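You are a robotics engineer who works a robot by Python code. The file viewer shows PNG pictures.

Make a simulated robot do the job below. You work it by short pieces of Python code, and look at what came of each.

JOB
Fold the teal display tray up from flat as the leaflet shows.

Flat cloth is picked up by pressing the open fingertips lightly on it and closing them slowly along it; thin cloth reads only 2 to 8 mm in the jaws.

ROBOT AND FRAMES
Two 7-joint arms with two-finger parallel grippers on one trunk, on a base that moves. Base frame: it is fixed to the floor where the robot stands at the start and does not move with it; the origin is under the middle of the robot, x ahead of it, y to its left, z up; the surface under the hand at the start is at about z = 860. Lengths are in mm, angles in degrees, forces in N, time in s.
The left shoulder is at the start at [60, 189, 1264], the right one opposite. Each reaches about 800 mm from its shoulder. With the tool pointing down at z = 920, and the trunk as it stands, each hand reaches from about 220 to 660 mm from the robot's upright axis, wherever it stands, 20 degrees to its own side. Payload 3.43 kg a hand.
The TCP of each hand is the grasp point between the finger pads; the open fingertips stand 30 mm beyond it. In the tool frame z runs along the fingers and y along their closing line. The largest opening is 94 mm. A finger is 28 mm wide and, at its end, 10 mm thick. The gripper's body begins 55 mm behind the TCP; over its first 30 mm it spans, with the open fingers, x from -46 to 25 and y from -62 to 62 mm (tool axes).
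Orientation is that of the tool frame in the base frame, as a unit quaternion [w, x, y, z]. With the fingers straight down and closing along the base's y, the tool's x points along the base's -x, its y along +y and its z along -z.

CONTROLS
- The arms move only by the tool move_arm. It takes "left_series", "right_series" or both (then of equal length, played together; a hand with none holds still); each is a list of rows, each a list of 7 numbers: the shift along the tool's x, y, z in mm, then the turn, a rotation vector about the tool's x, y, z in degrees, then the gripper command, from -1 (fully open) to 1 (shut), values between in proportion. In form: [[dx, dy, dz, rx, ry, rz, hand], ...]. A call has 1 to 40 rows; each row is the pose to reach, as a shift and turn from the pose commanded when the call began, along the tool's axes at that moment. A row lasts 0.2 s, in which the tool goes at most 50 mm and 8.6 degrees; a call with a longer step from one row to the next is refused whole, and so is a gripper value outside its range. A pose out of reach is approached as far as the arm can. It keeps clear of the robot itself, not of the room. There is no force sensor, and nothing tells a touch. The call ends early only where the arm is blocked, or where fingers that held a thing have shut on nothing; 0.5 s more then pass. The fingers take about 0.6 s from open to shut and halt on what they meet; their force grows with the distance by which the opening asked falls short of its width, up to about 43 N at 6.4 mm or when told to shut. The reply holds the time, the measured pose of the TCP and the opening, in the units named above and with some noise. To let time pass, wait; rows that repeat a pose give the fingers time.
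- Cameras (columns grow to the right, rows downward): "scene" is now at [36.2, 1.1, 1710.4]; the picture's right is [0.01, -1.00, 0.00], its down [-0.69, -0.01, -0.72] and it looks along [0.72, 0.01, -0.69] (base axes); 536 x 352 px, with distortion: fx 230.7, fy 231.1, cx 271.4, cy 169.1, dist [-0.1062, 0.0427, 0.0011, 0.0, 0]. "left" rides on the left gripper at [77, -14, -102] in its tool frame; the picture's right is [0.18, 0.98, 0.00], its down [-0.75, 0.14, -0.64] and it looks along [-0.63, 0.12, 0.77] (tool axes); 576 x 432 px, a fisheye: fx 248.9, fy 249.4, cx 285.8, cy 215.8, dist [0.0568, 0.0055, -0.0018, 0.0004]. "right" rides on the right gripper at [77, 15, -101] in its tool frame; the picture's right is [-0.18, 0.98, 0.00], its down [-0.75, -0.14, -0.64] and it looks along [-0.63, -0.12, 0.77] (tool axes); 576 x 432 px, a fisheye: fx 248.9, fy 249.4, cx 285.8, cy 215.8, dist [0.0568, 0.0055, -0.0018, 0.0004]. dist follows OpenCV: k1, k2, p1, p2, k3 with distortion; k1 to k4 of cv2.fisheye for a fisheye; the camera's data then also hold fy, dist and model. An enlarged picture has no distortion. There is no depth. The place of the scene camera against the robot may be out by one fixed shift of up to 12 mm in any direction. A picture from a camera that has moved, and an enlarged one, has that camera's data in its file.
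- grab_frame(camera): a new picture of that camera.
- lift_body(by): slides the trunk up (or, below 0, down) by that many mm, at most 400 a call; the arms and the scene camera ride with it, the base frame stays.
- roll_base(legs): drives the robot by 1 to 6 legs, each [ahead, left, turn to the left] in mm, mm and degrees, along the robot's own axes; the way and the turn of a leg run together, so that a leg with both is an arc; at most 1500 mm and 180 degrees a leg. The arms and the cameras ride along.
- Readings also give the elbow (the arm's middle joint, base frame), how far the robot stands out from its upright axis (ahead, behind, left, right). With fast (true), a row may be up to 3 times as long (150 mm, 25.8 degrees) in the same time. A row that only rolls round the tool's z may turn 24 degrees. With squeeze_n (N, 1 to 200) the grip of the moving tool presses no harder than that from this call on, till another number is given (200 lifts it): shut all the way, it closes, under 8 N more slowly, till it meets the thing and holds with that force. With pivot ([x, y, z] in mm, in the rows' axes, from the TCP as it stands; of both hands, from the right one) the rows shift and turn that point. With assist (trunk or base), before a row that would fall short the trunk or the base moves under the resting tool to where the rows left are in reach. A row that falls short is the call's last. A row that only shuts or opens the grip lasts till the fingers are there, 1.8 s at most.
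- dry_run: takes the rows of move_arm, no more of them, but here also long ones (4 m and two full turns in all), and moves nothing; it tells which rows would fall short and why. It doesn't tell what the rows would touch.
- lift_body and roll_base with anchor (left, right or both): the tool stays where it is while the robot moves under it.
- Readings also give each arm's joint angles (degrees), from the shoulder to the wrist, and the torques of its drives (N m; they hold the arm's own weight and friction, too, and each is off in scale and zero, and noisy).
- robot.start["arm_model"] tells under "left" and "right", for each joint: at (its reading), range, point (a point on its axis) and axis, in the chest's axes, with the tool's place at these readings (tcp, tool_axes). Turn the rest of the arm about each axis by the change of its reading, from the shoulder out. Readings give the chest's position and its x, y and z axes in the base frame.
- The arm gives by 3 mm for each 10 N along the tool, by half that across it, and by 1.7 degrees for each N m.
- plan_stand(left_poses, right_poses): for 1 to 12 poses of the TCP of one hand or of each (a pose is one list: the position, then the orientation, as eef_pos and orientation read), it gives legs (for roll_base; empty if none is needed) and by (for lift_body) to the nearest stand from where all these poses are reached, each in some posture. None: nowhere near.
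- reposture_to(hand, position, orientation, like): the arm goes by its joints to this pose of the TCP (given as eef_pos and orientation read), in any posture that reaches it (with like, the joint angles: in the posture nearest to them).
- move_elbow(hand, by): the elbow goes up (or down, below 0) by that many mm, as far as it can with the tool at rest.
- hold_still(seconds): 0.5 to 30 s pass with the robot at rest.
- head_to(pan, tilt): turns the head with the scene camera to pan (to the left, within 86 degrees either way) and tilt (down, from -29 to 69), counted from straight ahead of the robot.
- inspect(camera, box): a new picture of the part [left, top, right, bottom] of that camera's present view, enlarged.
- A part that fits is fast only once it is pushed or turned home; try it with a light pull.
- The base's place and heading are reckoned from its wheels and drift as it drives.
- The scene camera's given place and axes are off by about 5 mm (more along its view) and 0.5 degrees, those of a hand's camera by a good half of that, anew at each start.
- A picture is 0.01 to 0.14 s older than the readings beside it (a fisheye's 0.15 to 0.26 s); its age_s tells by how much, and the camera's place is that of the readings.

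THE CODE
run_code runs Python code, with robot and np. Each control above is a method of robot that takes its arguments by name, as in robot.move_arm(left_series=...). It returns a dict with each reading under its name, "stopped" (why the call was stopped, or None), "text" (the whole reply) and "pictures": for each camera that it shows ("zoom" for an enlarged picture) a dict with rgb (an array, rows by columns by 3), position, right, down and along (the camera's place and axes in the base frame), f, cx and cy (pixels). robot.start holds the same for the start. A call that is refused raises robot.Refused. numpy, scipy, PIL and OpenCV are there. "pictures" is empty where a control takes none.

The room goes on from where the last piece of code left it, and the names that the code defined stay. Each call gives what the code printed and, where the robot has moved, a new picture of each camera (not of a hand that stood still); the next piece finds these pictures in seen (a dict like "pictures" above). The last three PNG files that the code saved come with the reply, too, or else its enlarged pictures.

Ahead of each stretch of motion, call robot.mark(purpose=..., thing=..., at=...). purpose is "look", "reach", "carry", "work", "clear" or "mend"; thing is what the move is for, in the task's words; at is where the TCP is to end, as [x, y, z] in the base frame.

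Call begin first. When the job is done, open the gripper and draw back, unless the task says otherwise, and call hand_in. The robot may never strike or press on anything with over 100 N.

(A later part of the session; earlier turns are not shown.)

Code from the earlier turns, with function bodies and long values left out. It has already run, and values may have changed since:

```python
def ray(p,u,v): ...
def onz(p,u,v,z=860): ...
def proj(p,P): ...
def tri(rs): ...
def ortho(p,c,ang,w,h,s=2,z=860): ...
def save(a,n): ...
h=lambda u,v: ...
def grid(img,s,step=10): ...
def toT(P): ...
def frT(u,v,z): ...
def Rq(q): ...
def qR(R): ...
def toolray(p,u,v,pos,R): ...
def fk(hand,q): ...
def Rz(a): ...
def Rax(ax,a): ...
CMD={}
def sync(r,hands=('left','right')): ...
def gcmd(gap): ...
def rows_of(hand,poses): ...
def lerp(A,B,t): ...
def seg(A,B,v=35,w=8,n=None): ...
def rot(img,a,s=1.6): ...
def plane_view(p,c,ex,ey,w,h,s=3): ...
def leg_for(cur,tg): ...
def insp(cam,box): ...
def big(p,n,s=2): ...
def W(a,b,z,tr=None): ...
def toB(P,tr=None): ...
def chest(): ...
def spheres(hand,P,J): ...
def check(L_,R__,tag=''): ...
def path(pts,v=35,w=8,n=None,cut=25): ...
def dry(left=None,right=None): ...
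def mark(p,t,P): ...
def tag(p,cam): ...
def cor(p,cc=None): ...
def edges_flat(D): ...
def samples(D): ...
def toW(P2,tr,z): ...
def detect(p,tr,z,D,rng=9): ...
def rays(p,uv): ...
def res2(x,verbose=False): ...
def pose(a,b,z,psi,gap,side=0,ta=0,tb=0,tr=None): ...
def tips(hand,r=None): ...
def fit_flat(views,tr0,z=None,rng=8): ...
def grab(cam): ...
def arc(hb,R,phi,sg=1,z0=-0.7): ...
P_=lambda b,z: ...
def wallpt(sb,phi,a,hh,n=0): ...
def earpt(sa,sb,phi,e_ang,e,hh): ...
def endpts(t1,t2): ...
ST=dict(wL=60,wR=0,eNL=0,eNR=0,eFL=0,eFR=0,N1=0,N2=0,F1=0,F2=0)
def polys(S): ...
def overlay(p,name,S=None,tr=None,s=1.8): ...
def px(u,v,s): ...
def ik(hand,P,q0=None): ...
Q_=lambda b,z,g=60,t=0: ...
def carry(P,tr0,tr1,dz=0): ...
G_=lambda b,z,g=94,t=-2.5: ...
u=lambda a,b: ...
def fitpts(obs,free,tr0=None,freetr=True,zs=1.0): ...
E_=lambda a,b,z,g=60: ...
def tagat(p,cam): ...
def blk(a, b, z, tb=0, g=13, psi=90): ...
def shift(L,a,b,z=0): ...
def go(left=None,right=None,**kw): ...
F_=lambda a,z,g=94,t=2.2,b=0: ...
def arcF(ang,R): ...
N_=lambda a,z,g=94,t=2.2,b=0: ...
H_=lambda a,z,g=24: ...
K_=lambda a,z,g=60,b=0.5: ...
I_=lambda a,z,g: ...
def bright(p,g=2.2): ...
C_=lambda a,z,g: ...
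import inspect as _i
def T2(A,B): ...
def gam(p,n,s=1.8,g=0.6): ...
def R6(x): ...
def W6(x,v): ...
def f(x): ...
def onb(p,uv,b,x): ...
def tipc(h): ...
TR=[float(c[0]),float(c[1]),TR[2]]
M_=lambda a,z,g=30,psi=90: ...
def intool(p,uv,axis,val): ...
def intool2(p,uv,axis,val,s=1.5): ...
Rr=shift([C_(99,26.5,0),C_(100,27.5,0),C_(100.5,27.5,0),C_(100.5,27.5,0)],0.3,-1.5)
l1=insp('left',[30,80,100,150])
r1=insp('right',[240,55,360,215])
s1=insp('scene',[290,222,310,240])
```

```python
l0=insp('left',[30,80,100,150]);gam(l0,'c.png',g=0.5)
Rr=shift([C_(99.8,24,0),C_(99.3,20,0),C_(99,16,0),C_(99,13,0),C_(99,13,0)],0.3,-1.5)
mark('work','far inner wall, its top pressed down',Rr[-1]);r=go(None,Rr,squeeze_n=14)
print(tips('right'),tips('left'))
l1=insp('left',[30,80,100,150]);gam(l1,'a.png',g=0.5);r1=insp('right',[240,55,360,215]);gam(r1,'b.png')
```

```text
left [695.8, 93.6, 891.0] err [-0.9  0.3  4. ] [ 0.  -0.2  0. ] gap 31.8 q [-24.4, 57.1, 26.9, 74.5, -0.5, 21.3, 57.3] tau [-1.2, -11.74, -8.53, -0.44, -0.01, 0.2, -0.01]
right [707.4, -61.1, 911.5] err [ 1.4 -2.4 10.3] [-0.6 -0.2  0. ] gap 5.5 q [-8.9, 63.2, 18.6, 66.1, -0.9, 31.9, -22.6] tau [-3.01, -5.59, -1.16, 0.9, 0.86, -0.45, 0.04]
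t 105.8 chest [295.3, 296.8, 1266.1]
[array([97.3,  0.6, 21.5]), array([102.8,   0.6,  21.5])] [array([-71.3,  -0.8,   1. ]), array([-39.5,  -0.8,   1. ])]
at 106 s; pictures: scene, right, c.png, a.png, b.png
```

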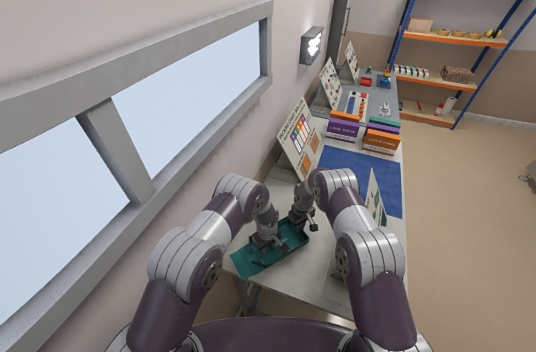

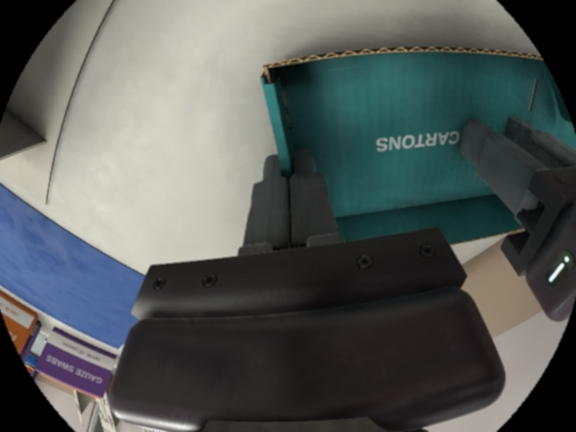

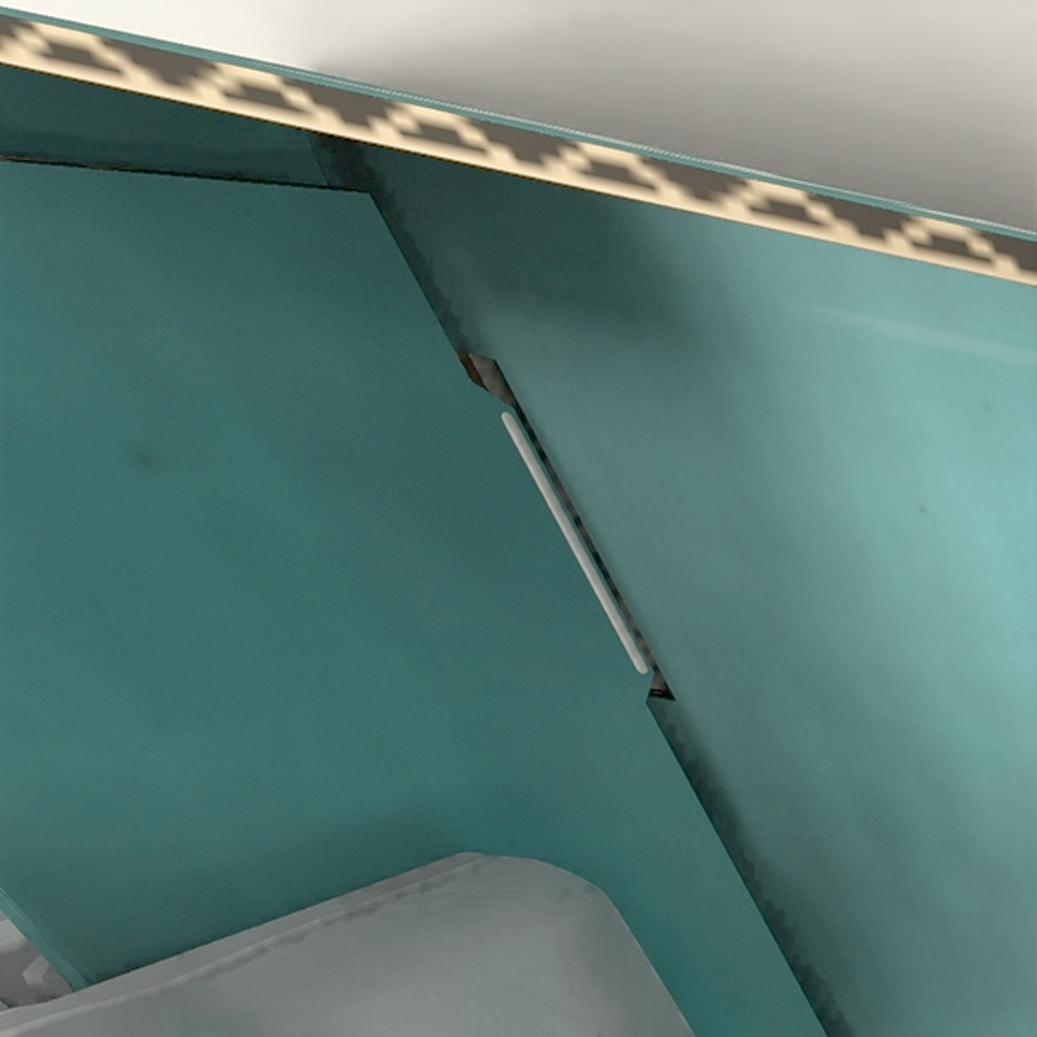

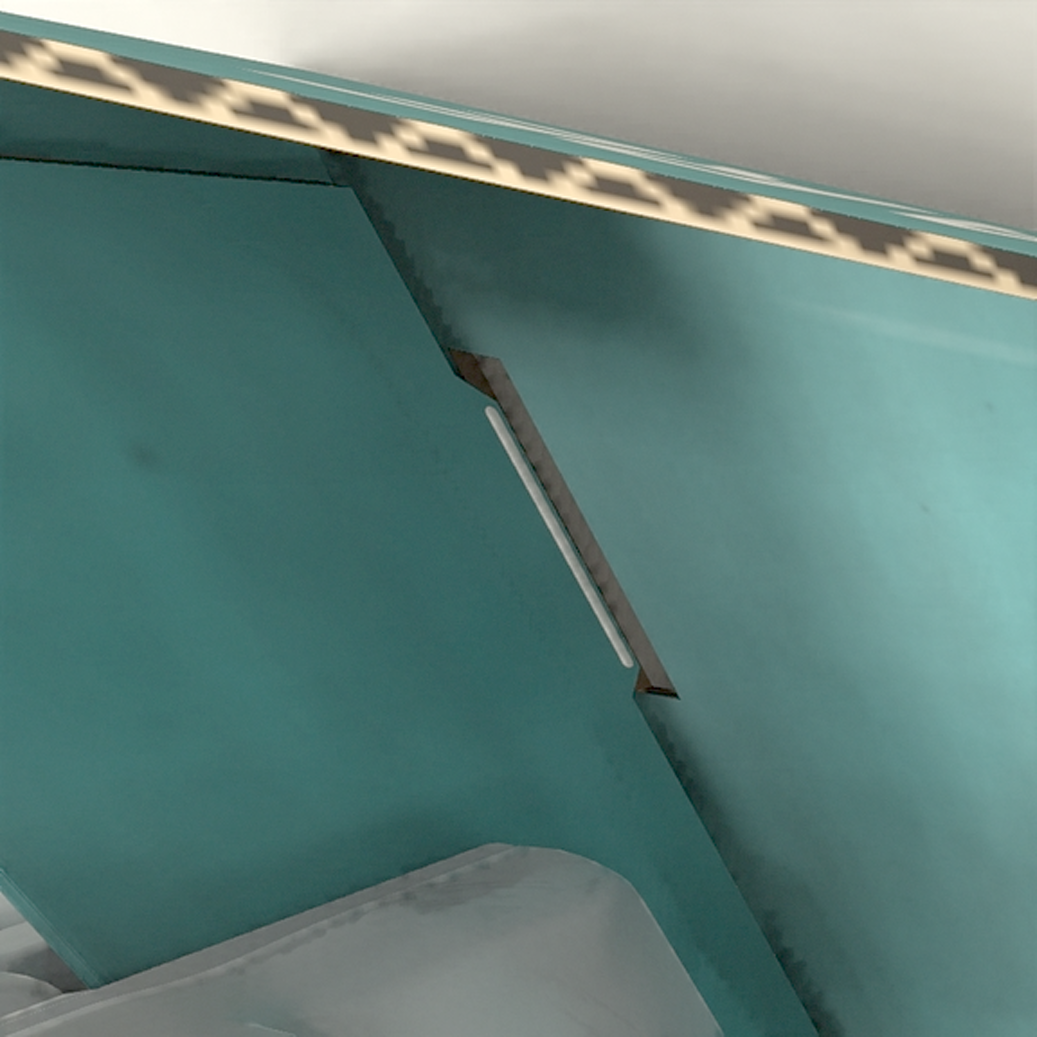

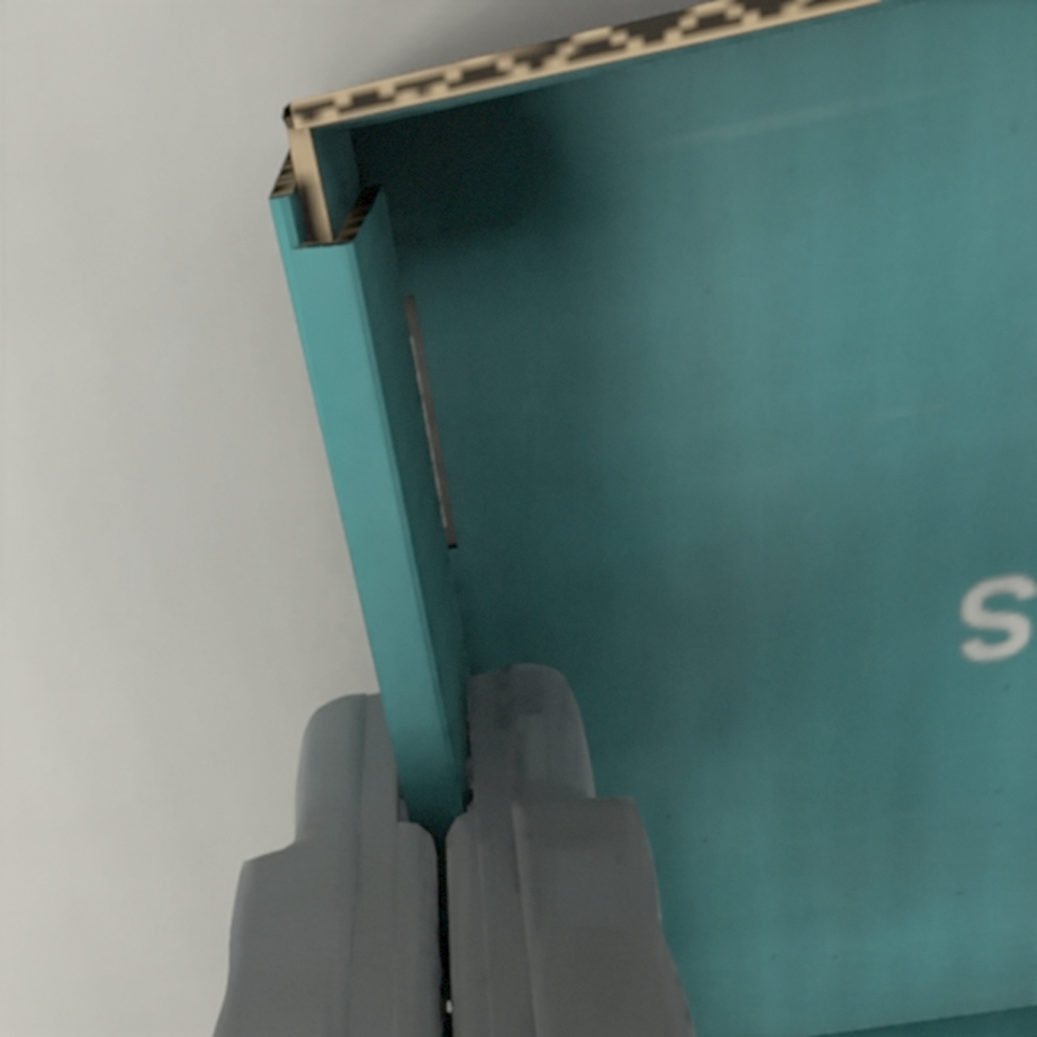

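```python
l1=insp('left',[52,97,82,132]);gam(l1,'a.png',g=0.45);r1=insp('right',[255,58,305,128]);gam(r1,'b.png',g=0.45);r2=insp('right',[272,150,312,190]);gam(r2,'c.png',g=0.45)
print(toB(cor(l1)['position']),toB(cor(r1)['position']))
```

```text
[-42.7 -80.  130.5] [ 87.3 -73.9 151.3]
at 106 s; pictures: a.png, b.png, c.png
```

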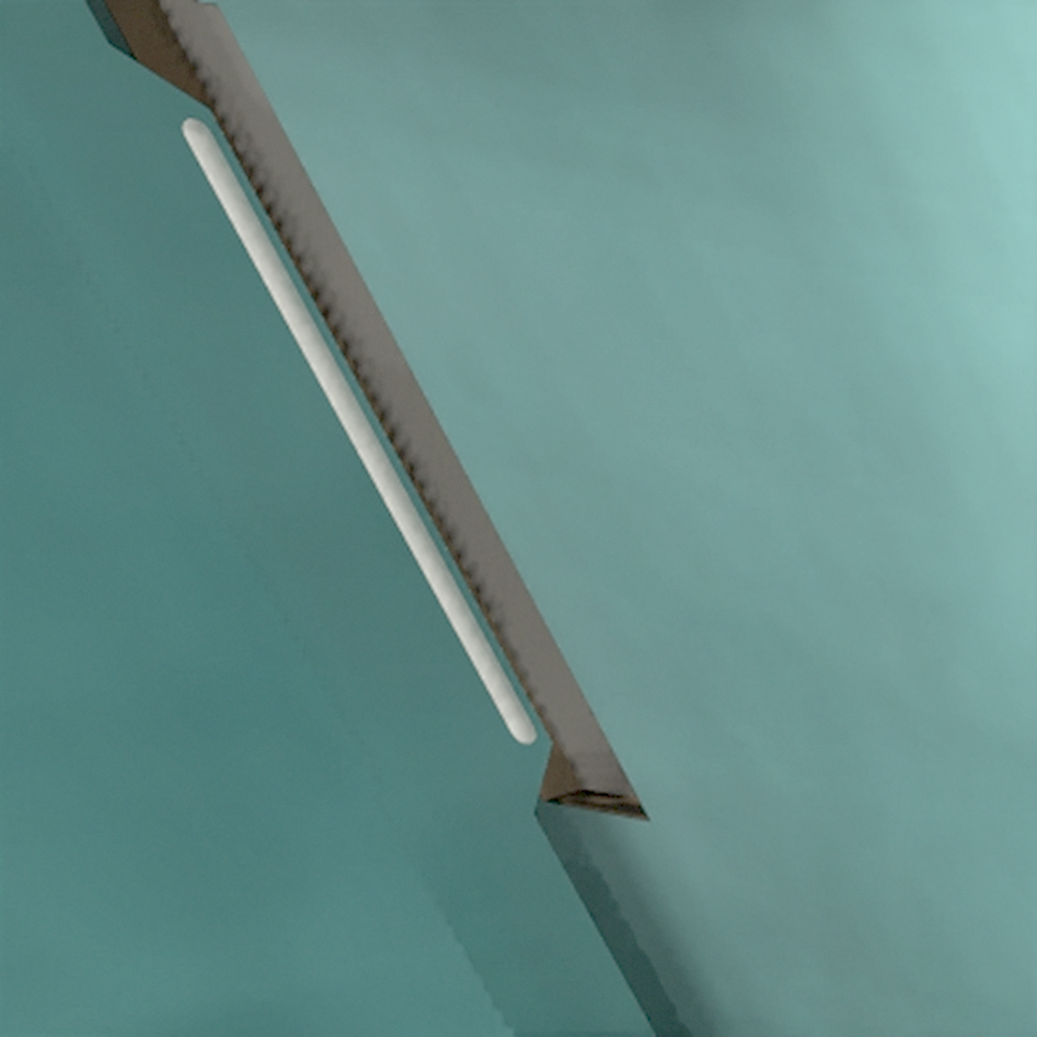

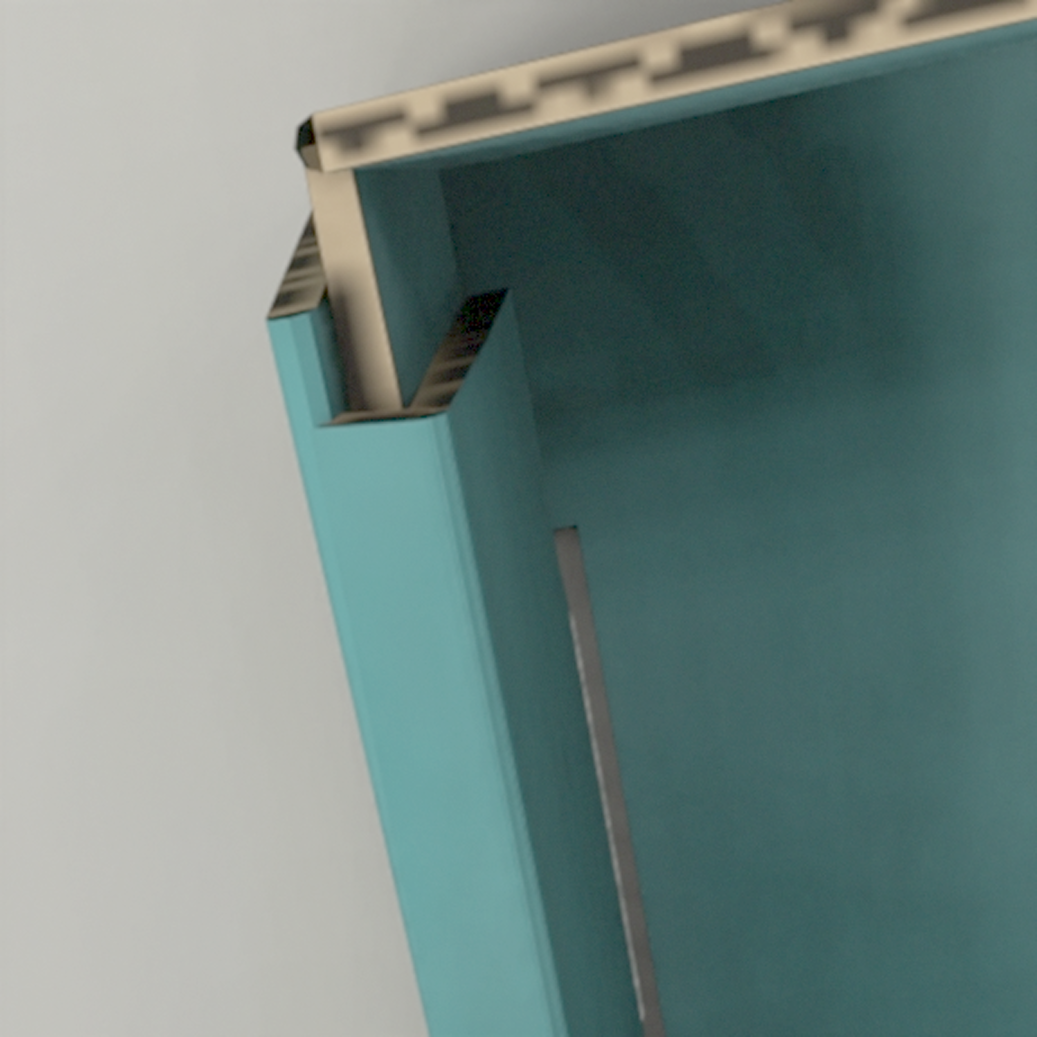

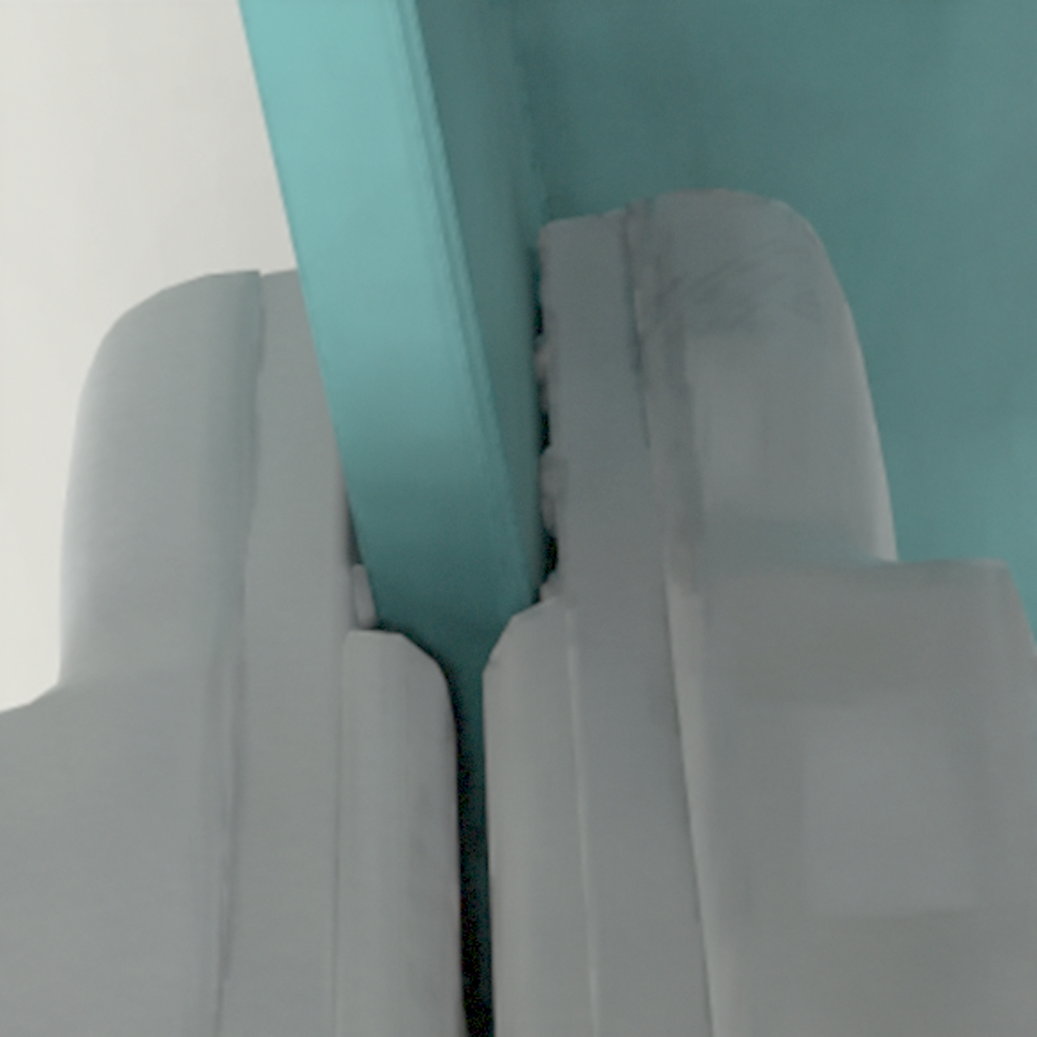

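```python
Rr=shift([C_(98.3,11,0),C_(97.5,8,0),C_(97,5.5,0),C_(97,5.5,0),C_(97,5.5,0)],0.3,-2.2)
mark('work','far inner wall, its top pressed down',Rr[-1]);r=go(None,Rr,squeeze_n=10)
print(tips('right'),tips('left'))
l1=insp('left',[48,92,88,137]);gam(l1,'a.png',g=0.45);r1=insp('right',[255,58,305,128]);gam(r1,'b.png',g=0.45);r2=insp('right',[272,150,312,190]);gam(r2,'c.png',g=0.45)
```

```text
left [695.9, 93.6, 893.1] err [-0.8  0.3  6.1] [ 0.  -0.3  0. ] gap 31.4 q [-24.4, 57.2, 26.9, 74.4, -0.6, 21.3, 57.4] tau [-1.02, -12.12, -8.48, -0.07, 0.01, 0.35, -0.03]
right [706.1, -59.8, 910.1] err [ 1.  -3.  16.4] [-0.7 -0.4 -0.2] gap 5.9 q [-9.1, 63.5, 18.6, 65.8, -1.3, 31.6, -22.2] tau [-4.42, -0.03, 2.34, 3.35, 1.29, -0.7, 0.04]
t 107.0 chest [294.1, 297.3, 1267.7]
[array([95.8, -0.5, 20.1]), array([101.7,  -0.6,  20.1])] [array([-71. ,  -0.6,   3.1]), array([-39.6,  -0.6,   3.1])]
at 108 s; pictures: scene, a.png, b.png, c.png
```

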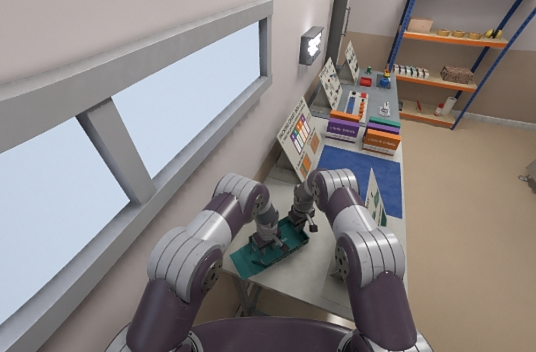

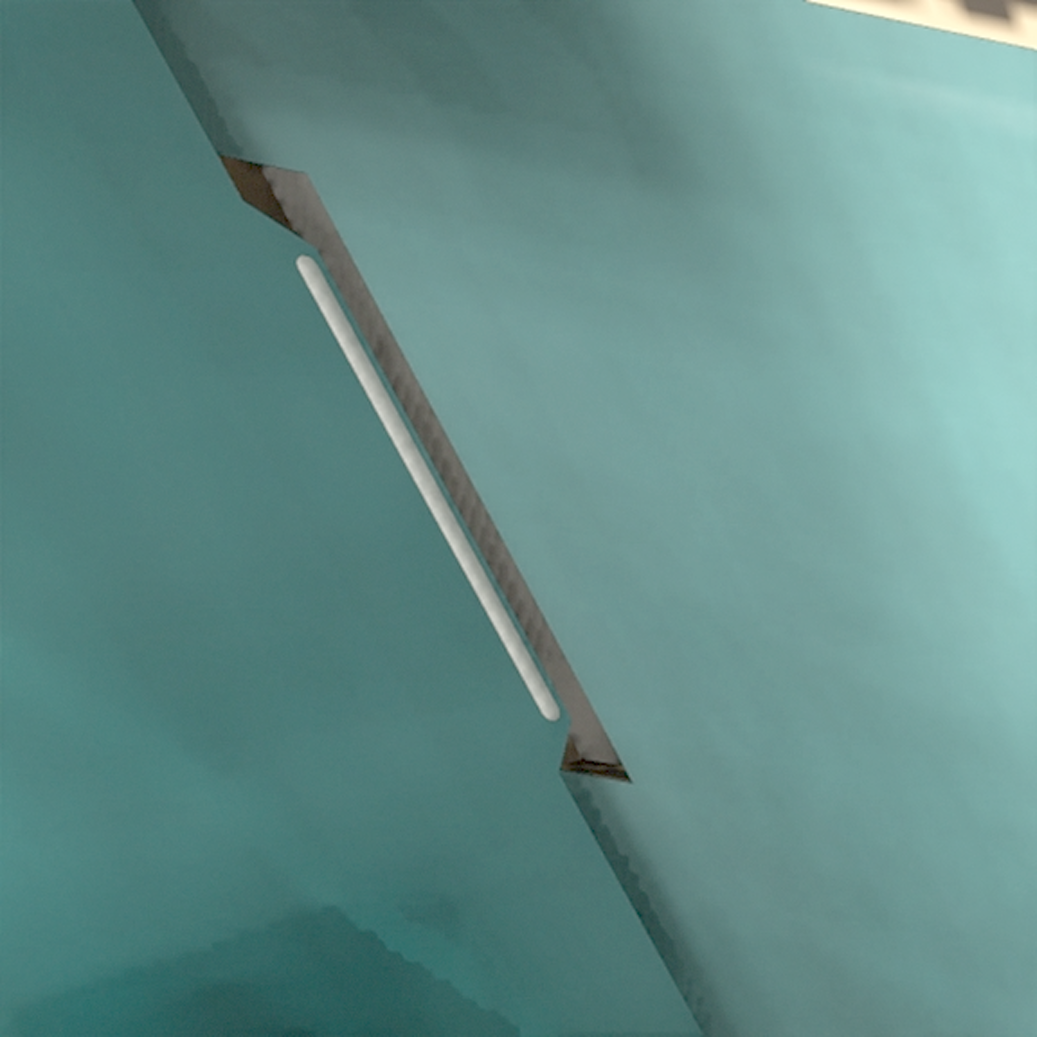

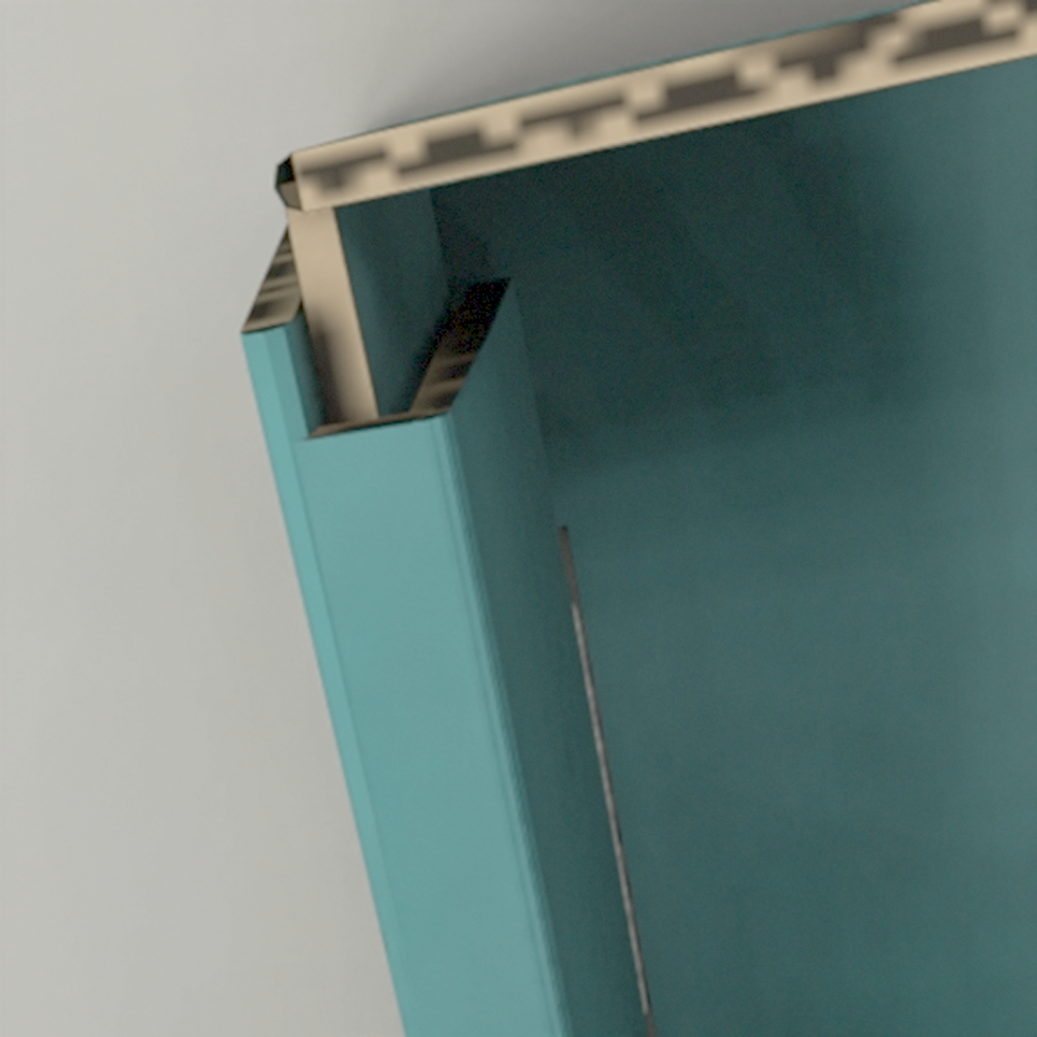

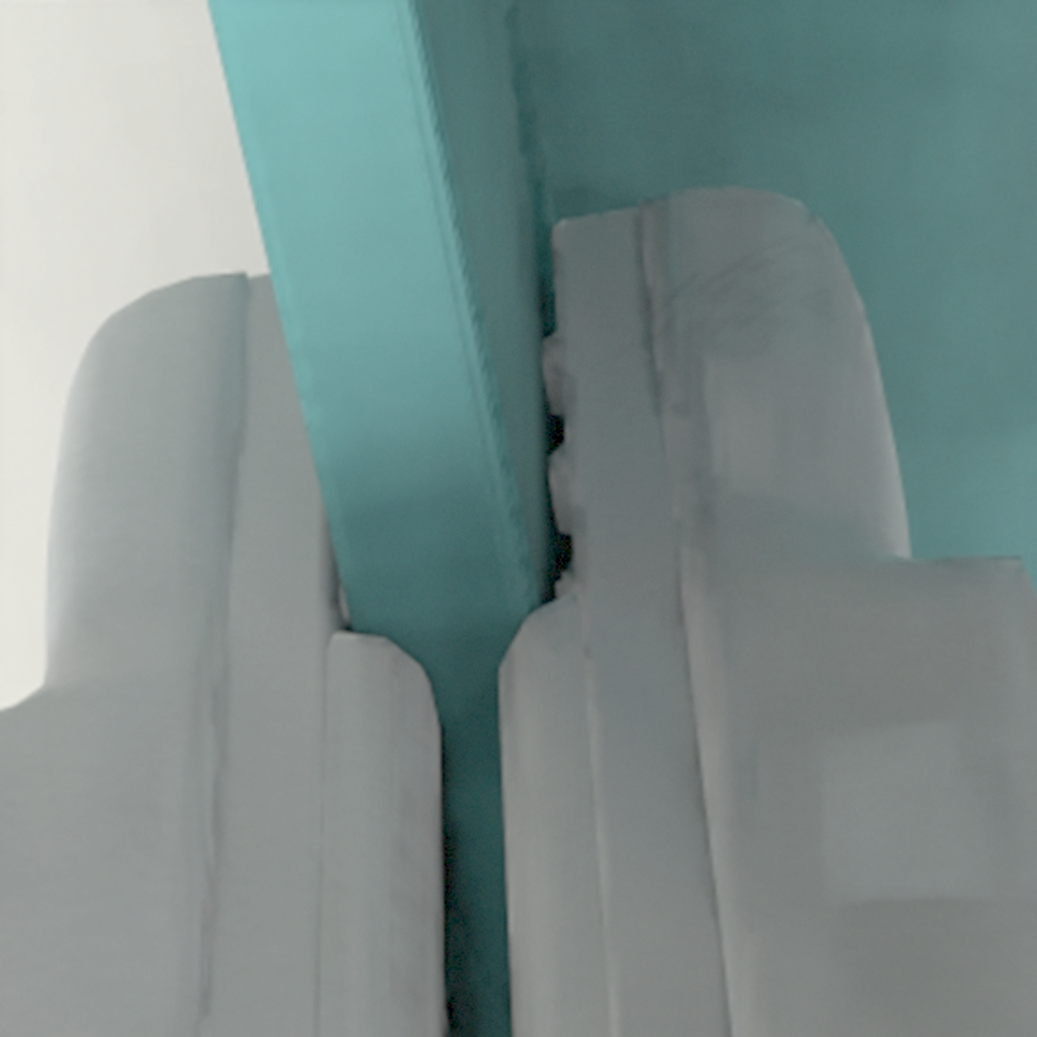

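```python
s2=insp('scene',[238,235,288,283]);l2=insp('left',[330,90,480,290])
ST.update(wL=82,wR=82,eNL=66,eNR=66)
overlay(bright(s2),'a.png');overlay(bright(l2),'b.png');gam(s2,'c.png')
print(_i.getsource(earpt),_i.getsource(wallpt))
```

```text
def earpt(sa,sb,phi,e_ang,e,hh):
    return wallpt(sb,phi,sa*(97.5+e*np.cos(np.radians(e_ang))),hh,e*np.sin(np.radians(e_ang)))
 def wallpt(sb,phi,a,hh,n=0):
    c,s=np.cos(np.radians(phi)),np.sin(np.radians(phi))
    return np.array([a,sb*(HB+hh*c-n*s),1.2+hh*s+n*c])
at 108 s; pictures: a.png, b.png, c.png
```

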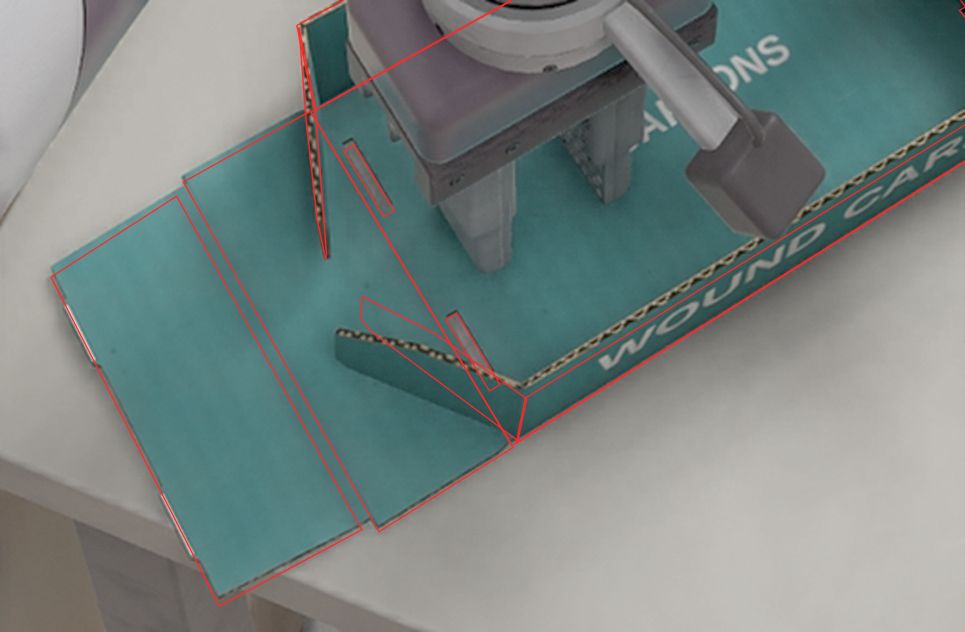

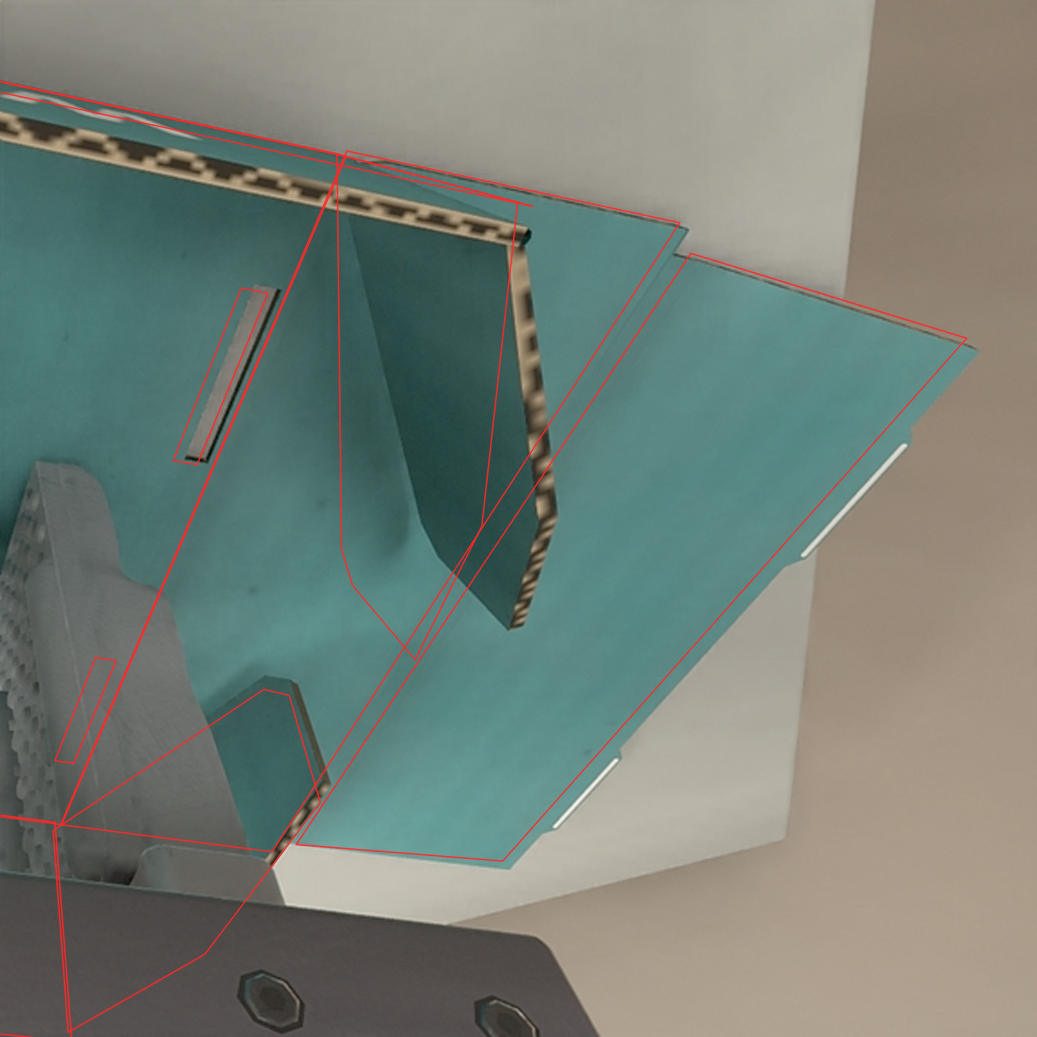

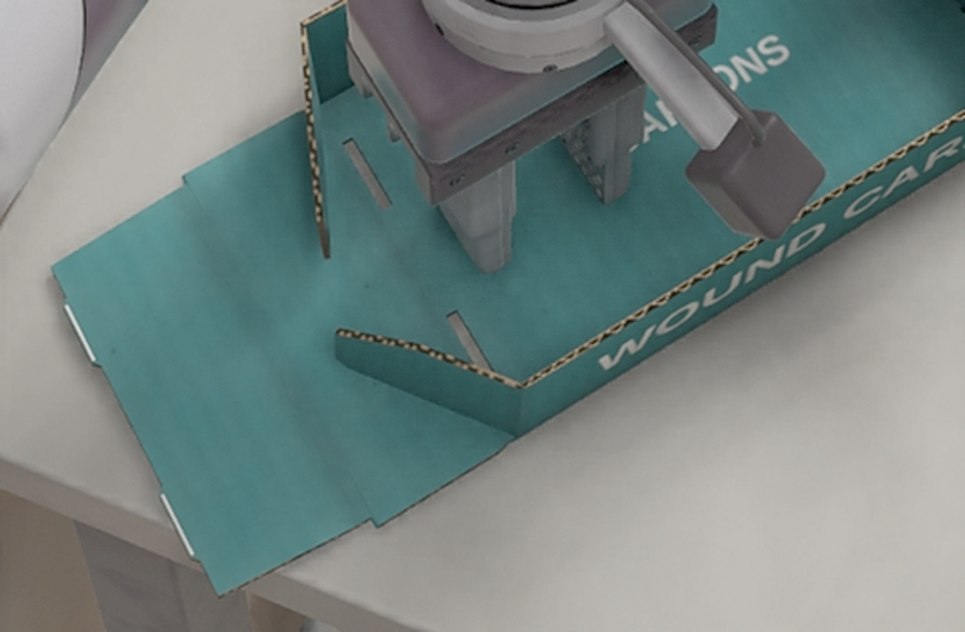

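```python
obs=[(s2,(452,314),lambda S:(-95.2,-18.7,1.6)),(s2,(347,142),lambda S:(-95.2,43.7,1.6)),(s2,(386,207),lambda S:(-95.2,18.7,1.6)),(s2,(182,177),lambda S:(-143.6,61.2,1.6)),(s2,(377,526),lambda S:(-143.6,-61.2,1.6)),
 (l2,(268,288),lambda S:(-95.2,-43.7,1.6)),(l2,(197,461),lambda S:(-95.2,-18.7,1.6)),(l2,(688,229),lambda S:(-143.6,-61.2,1.6)),
 (s2,(522,387),lambda S:wallpt(-1,S['wR'],-98,43)),(l2,(520,236),lambda S:wallpt(-1,S['wR'],-98,43)),(s2,(303,23),lambda S:wallpt(1,S['wL'],-98,43)),
 (s2,(338,332),lambda S:earpt(-1,-1,S['wR'],S['eNR'],56,26)),(l2,(517,628),lambda S:earpt(-1,-1,S['wR'],S['eNR'],56,26)),(l2,(548,517),lambda S:earpt(-1,-1,S['wR'],S['eNR'],31,39.5)),
 (s2,(327,257),lambda S:earpt(-1,1,S['wL'],S['eNL'],56,6)),(l2,(327,783),lambda S:earpt(-1,1,S['wL'],S['eNL'],56,26)),(l2,(295,682),lambda S:earpt(-1,1,S['wL'],S['eNL'],56,6))]
x=fitpts(obs,['wL','wR','eNL','eNR']);print(TR)
```

```text
fit [622.13, 2.83, -84.41, 74.0, 104.49, 80.7, 65.44, 81.82] res [51.6 21.9 32.8 26.1 66.8 62.3 49.3 74.6 70.8 56.  11.1 52.9 39.7 40.3 43.4 17.5 26.9]
[700.3368515486965, 38.42264325078642, -86.21868381077702]
at 108 s; pictures: none, as the robot has not moved
```

```python
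U=lambda obs:[(p,u(*uv),fn) for p,uv,fn in obs]
x=fitpts(U(obs),['wL','wR','eNL','eNR']);print(TR)
x2=fitpts(U([o for o in obs if o[0] is l2]),['wL','wR','eNL','eNR']);x3=fitpts(U([o for o in obs if o[0] is s2]),['wL','wR','eNL','eNR'])
```

```text
fit [699.95, 38.0, -86.36, 85.48, 84.73, 65.57, 52.36, 2.01] res [0.4 1.  1.3 0.1 0.8 1.3 1.6 0.6 0.3 0.7 1.3 0.5 0.8 0.6 1.4 0.9 1.3]
[700.3368515486965, 38.42264325078642, -86.21868381077702]
fit [700.23, 39.97, -86.38, 84.57, 84.94, 65.62, 52.48, -1.03] res [0.6 0.4 0.4 0.8 0.4 0.2 0.1 0.2]
fit [701.35, 37.58, -86.36, 84.47, 83.95, 66.0, 52.36, 0.28] res [1.  0.6 0.9 0.4 0.1 0.1 0.9 0.3 0.2]
at 108 s; pictures: none, as the robot has not moved
```

```python
TR=[700.2,39.0,-86.36];ST.update(wL=84.7,wR=84.7,eNL=65.6,eNR=52.4)
bb=-2.2
Ll=path([CMD['left'],pose(-66,0,54,52,34),pose(-118,bb,55,6,42),K_(-119,41,42,bb)],v=22,w=8.3,cut=14)+[K_(-119,37,41,bb),K_(-119,34.5,37,bb),K_(-119,32.5,33.5,bb),K_(-119,32.5,33.5,bb),K_(-119,32.5,33.5,bb)]
for k in (2,4,6,len(Ll)-1): check(Ll[k],CMD['right'])
print(len(Ll),[toB(p[0]+p[1]@[0,0,30]).round().tolist() for p in Ll]);dry(Ll)
```

```text
arms 25 (37, 46) leaflet 108 wall 76 L [-23.  52.  27.  79.   0.  23.  31.] 0 R [ -9.  67.  19.  63.  -0.  32. -23.] 0
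 arms 40 (37, 46) leaflet 108 wall 76 L [-23.  48.  27.  82.   0.  23.  14.] 0 R [ -9.  67.  19.  63.  -0.  32. -23.] 0
 arms 60 (37, 46) leaflet 108 wall 75 L [-21.  46.  27.  87.   0.  20.  -4.] 0 R [ -9.  67.  19.  63.  -0.  32. -23.] 0
 arms 100 (40, 41) leaflet 108 wall 59 L [-19.  48.  27.  92.   1.  13. -39.] 0 R [ -9.  67.  19.  63.  -0.  32. -23.] 0
16 [[-57.0, -0.0, 9.0], [-59.0, -0.0, 21.0], [-62.0, -0.0, 34.0], [-65.0, -0.0, 45.0], [-71.0, -0.0, 52.0], [-79.0, -1.0, 54.0], [-88.0, -1.0, 54.0], [-97.0, -1.0, 55.0], [-106.0, -2.0, 55.0], [-115.0, -2.0, 53.0], [-119.0, -2.0, 41.0], [-119.0, -2.0, 37.0], [-119.0, -2.0, 34.0], [-119.0, -2.0, 32.0], [-119.0, -2.0, 32.0], [-119.0, -2.0, 32.0]]
dry: every row is in reach
at 108 s; pictures: scene
```

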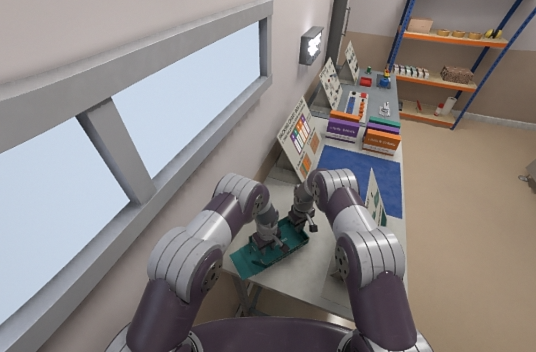

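```python
mark('work','long walls, stood upright by the near ears',Ll[-1]);r=go(Ll)
print(tips('right'),tips('left'))
l1=insp('left',[130,100,450,270]);gam(l1,'a.png');r1=insp('right',[255,58,305,128]);gam(r1,'b.png',g=0.45);s1=insp('scene',[295,226,309,238]);gam(s1,'c.png',g=0.45)
```

```text
left [689.2, 159.3, 928.1] err [-1.2  1.7  5.6] [-0.1 -0.1  0. ] gap 33.6 q [-19.1, 43.4, 33.2, 89.0, 0.3, 14.2, -39.0] tau [-0.77, -10.57, -8.99, -0.48, -0.19, -0.19, 0.1]
right [707.4, -59.7, 909.7] err [ 2.3 -2.9 16. ] [-0.9 -0.6  0. ] gap 6.5 q [-9.1, 63.3, 18.9, 66.1, -1.2, 31.0, -22.3] tau [-3.66, -0.48, 2.43, 4.23, 1.3, -0.25, -0.06]
t 111.5 chest [295.0, 298.0, 1267.6]
[array([96.2,  1.2, 19.7]), array([102.7,   1.2,  19.8])] [array([-120.7,   13.5,   38.1]), array([-120.7,  -20.1,   38.1])]
at 112 s; pictures: scene, left, a.png, b.png, c.png
```

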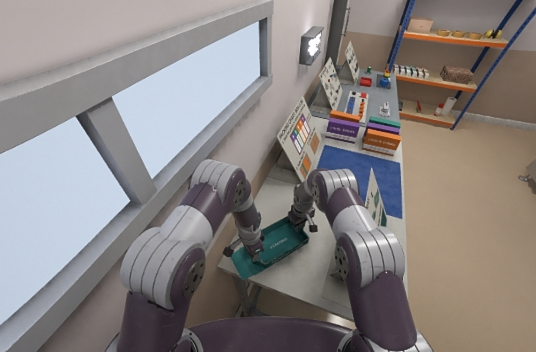

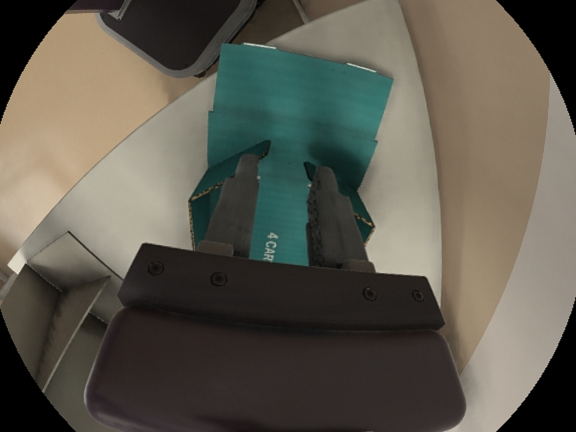

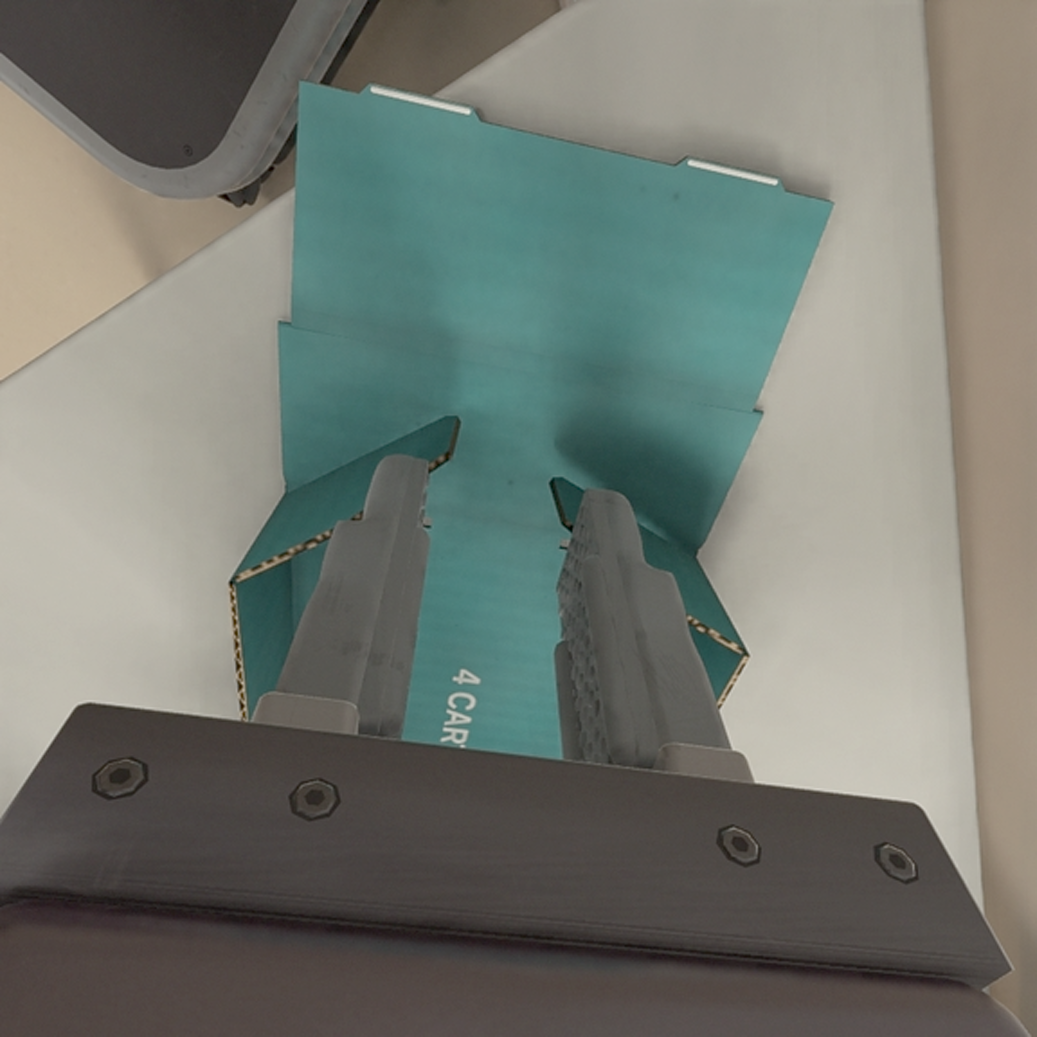

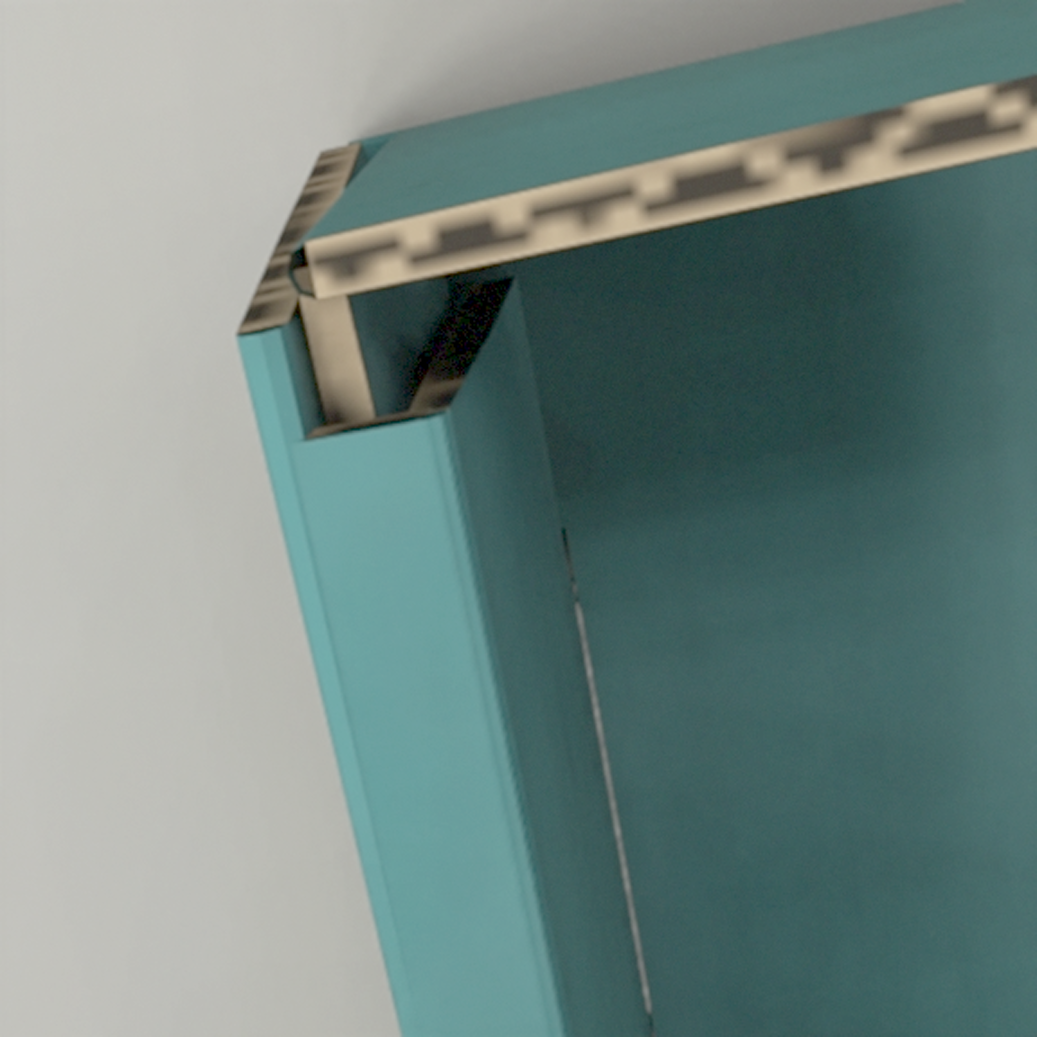

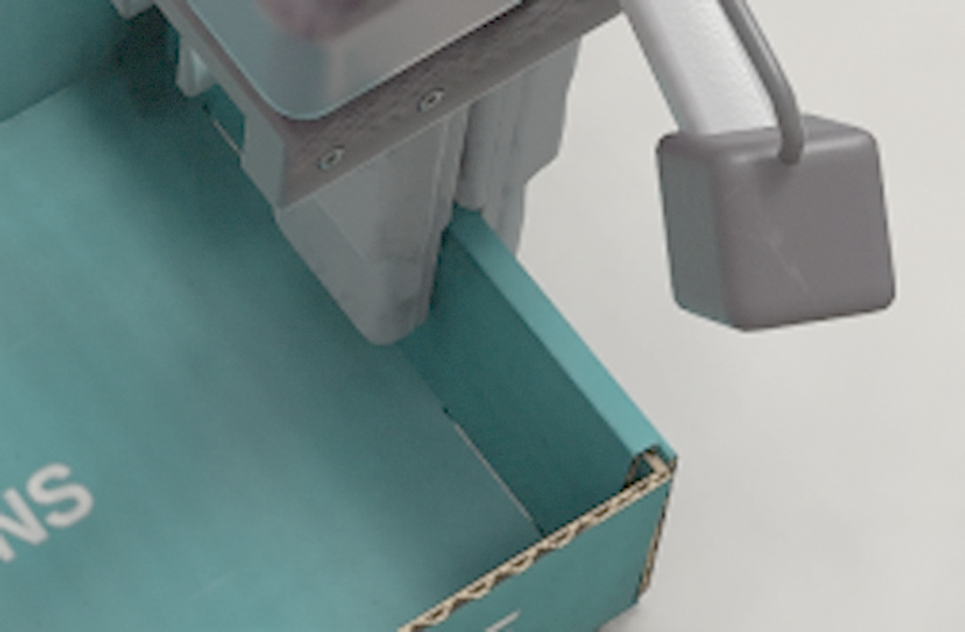

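```python
r1=insp('right',[262,88,310,136]);gam(r1,'b.png',g=0.4);s1=insp('scene',[299,231,306,238]);gam(s1,'c.png',g=0.4)
l1=grab('left');gam(l1,'a.png')
```

```text
at 112 s; pictures: b.png, c.png, a.png
```

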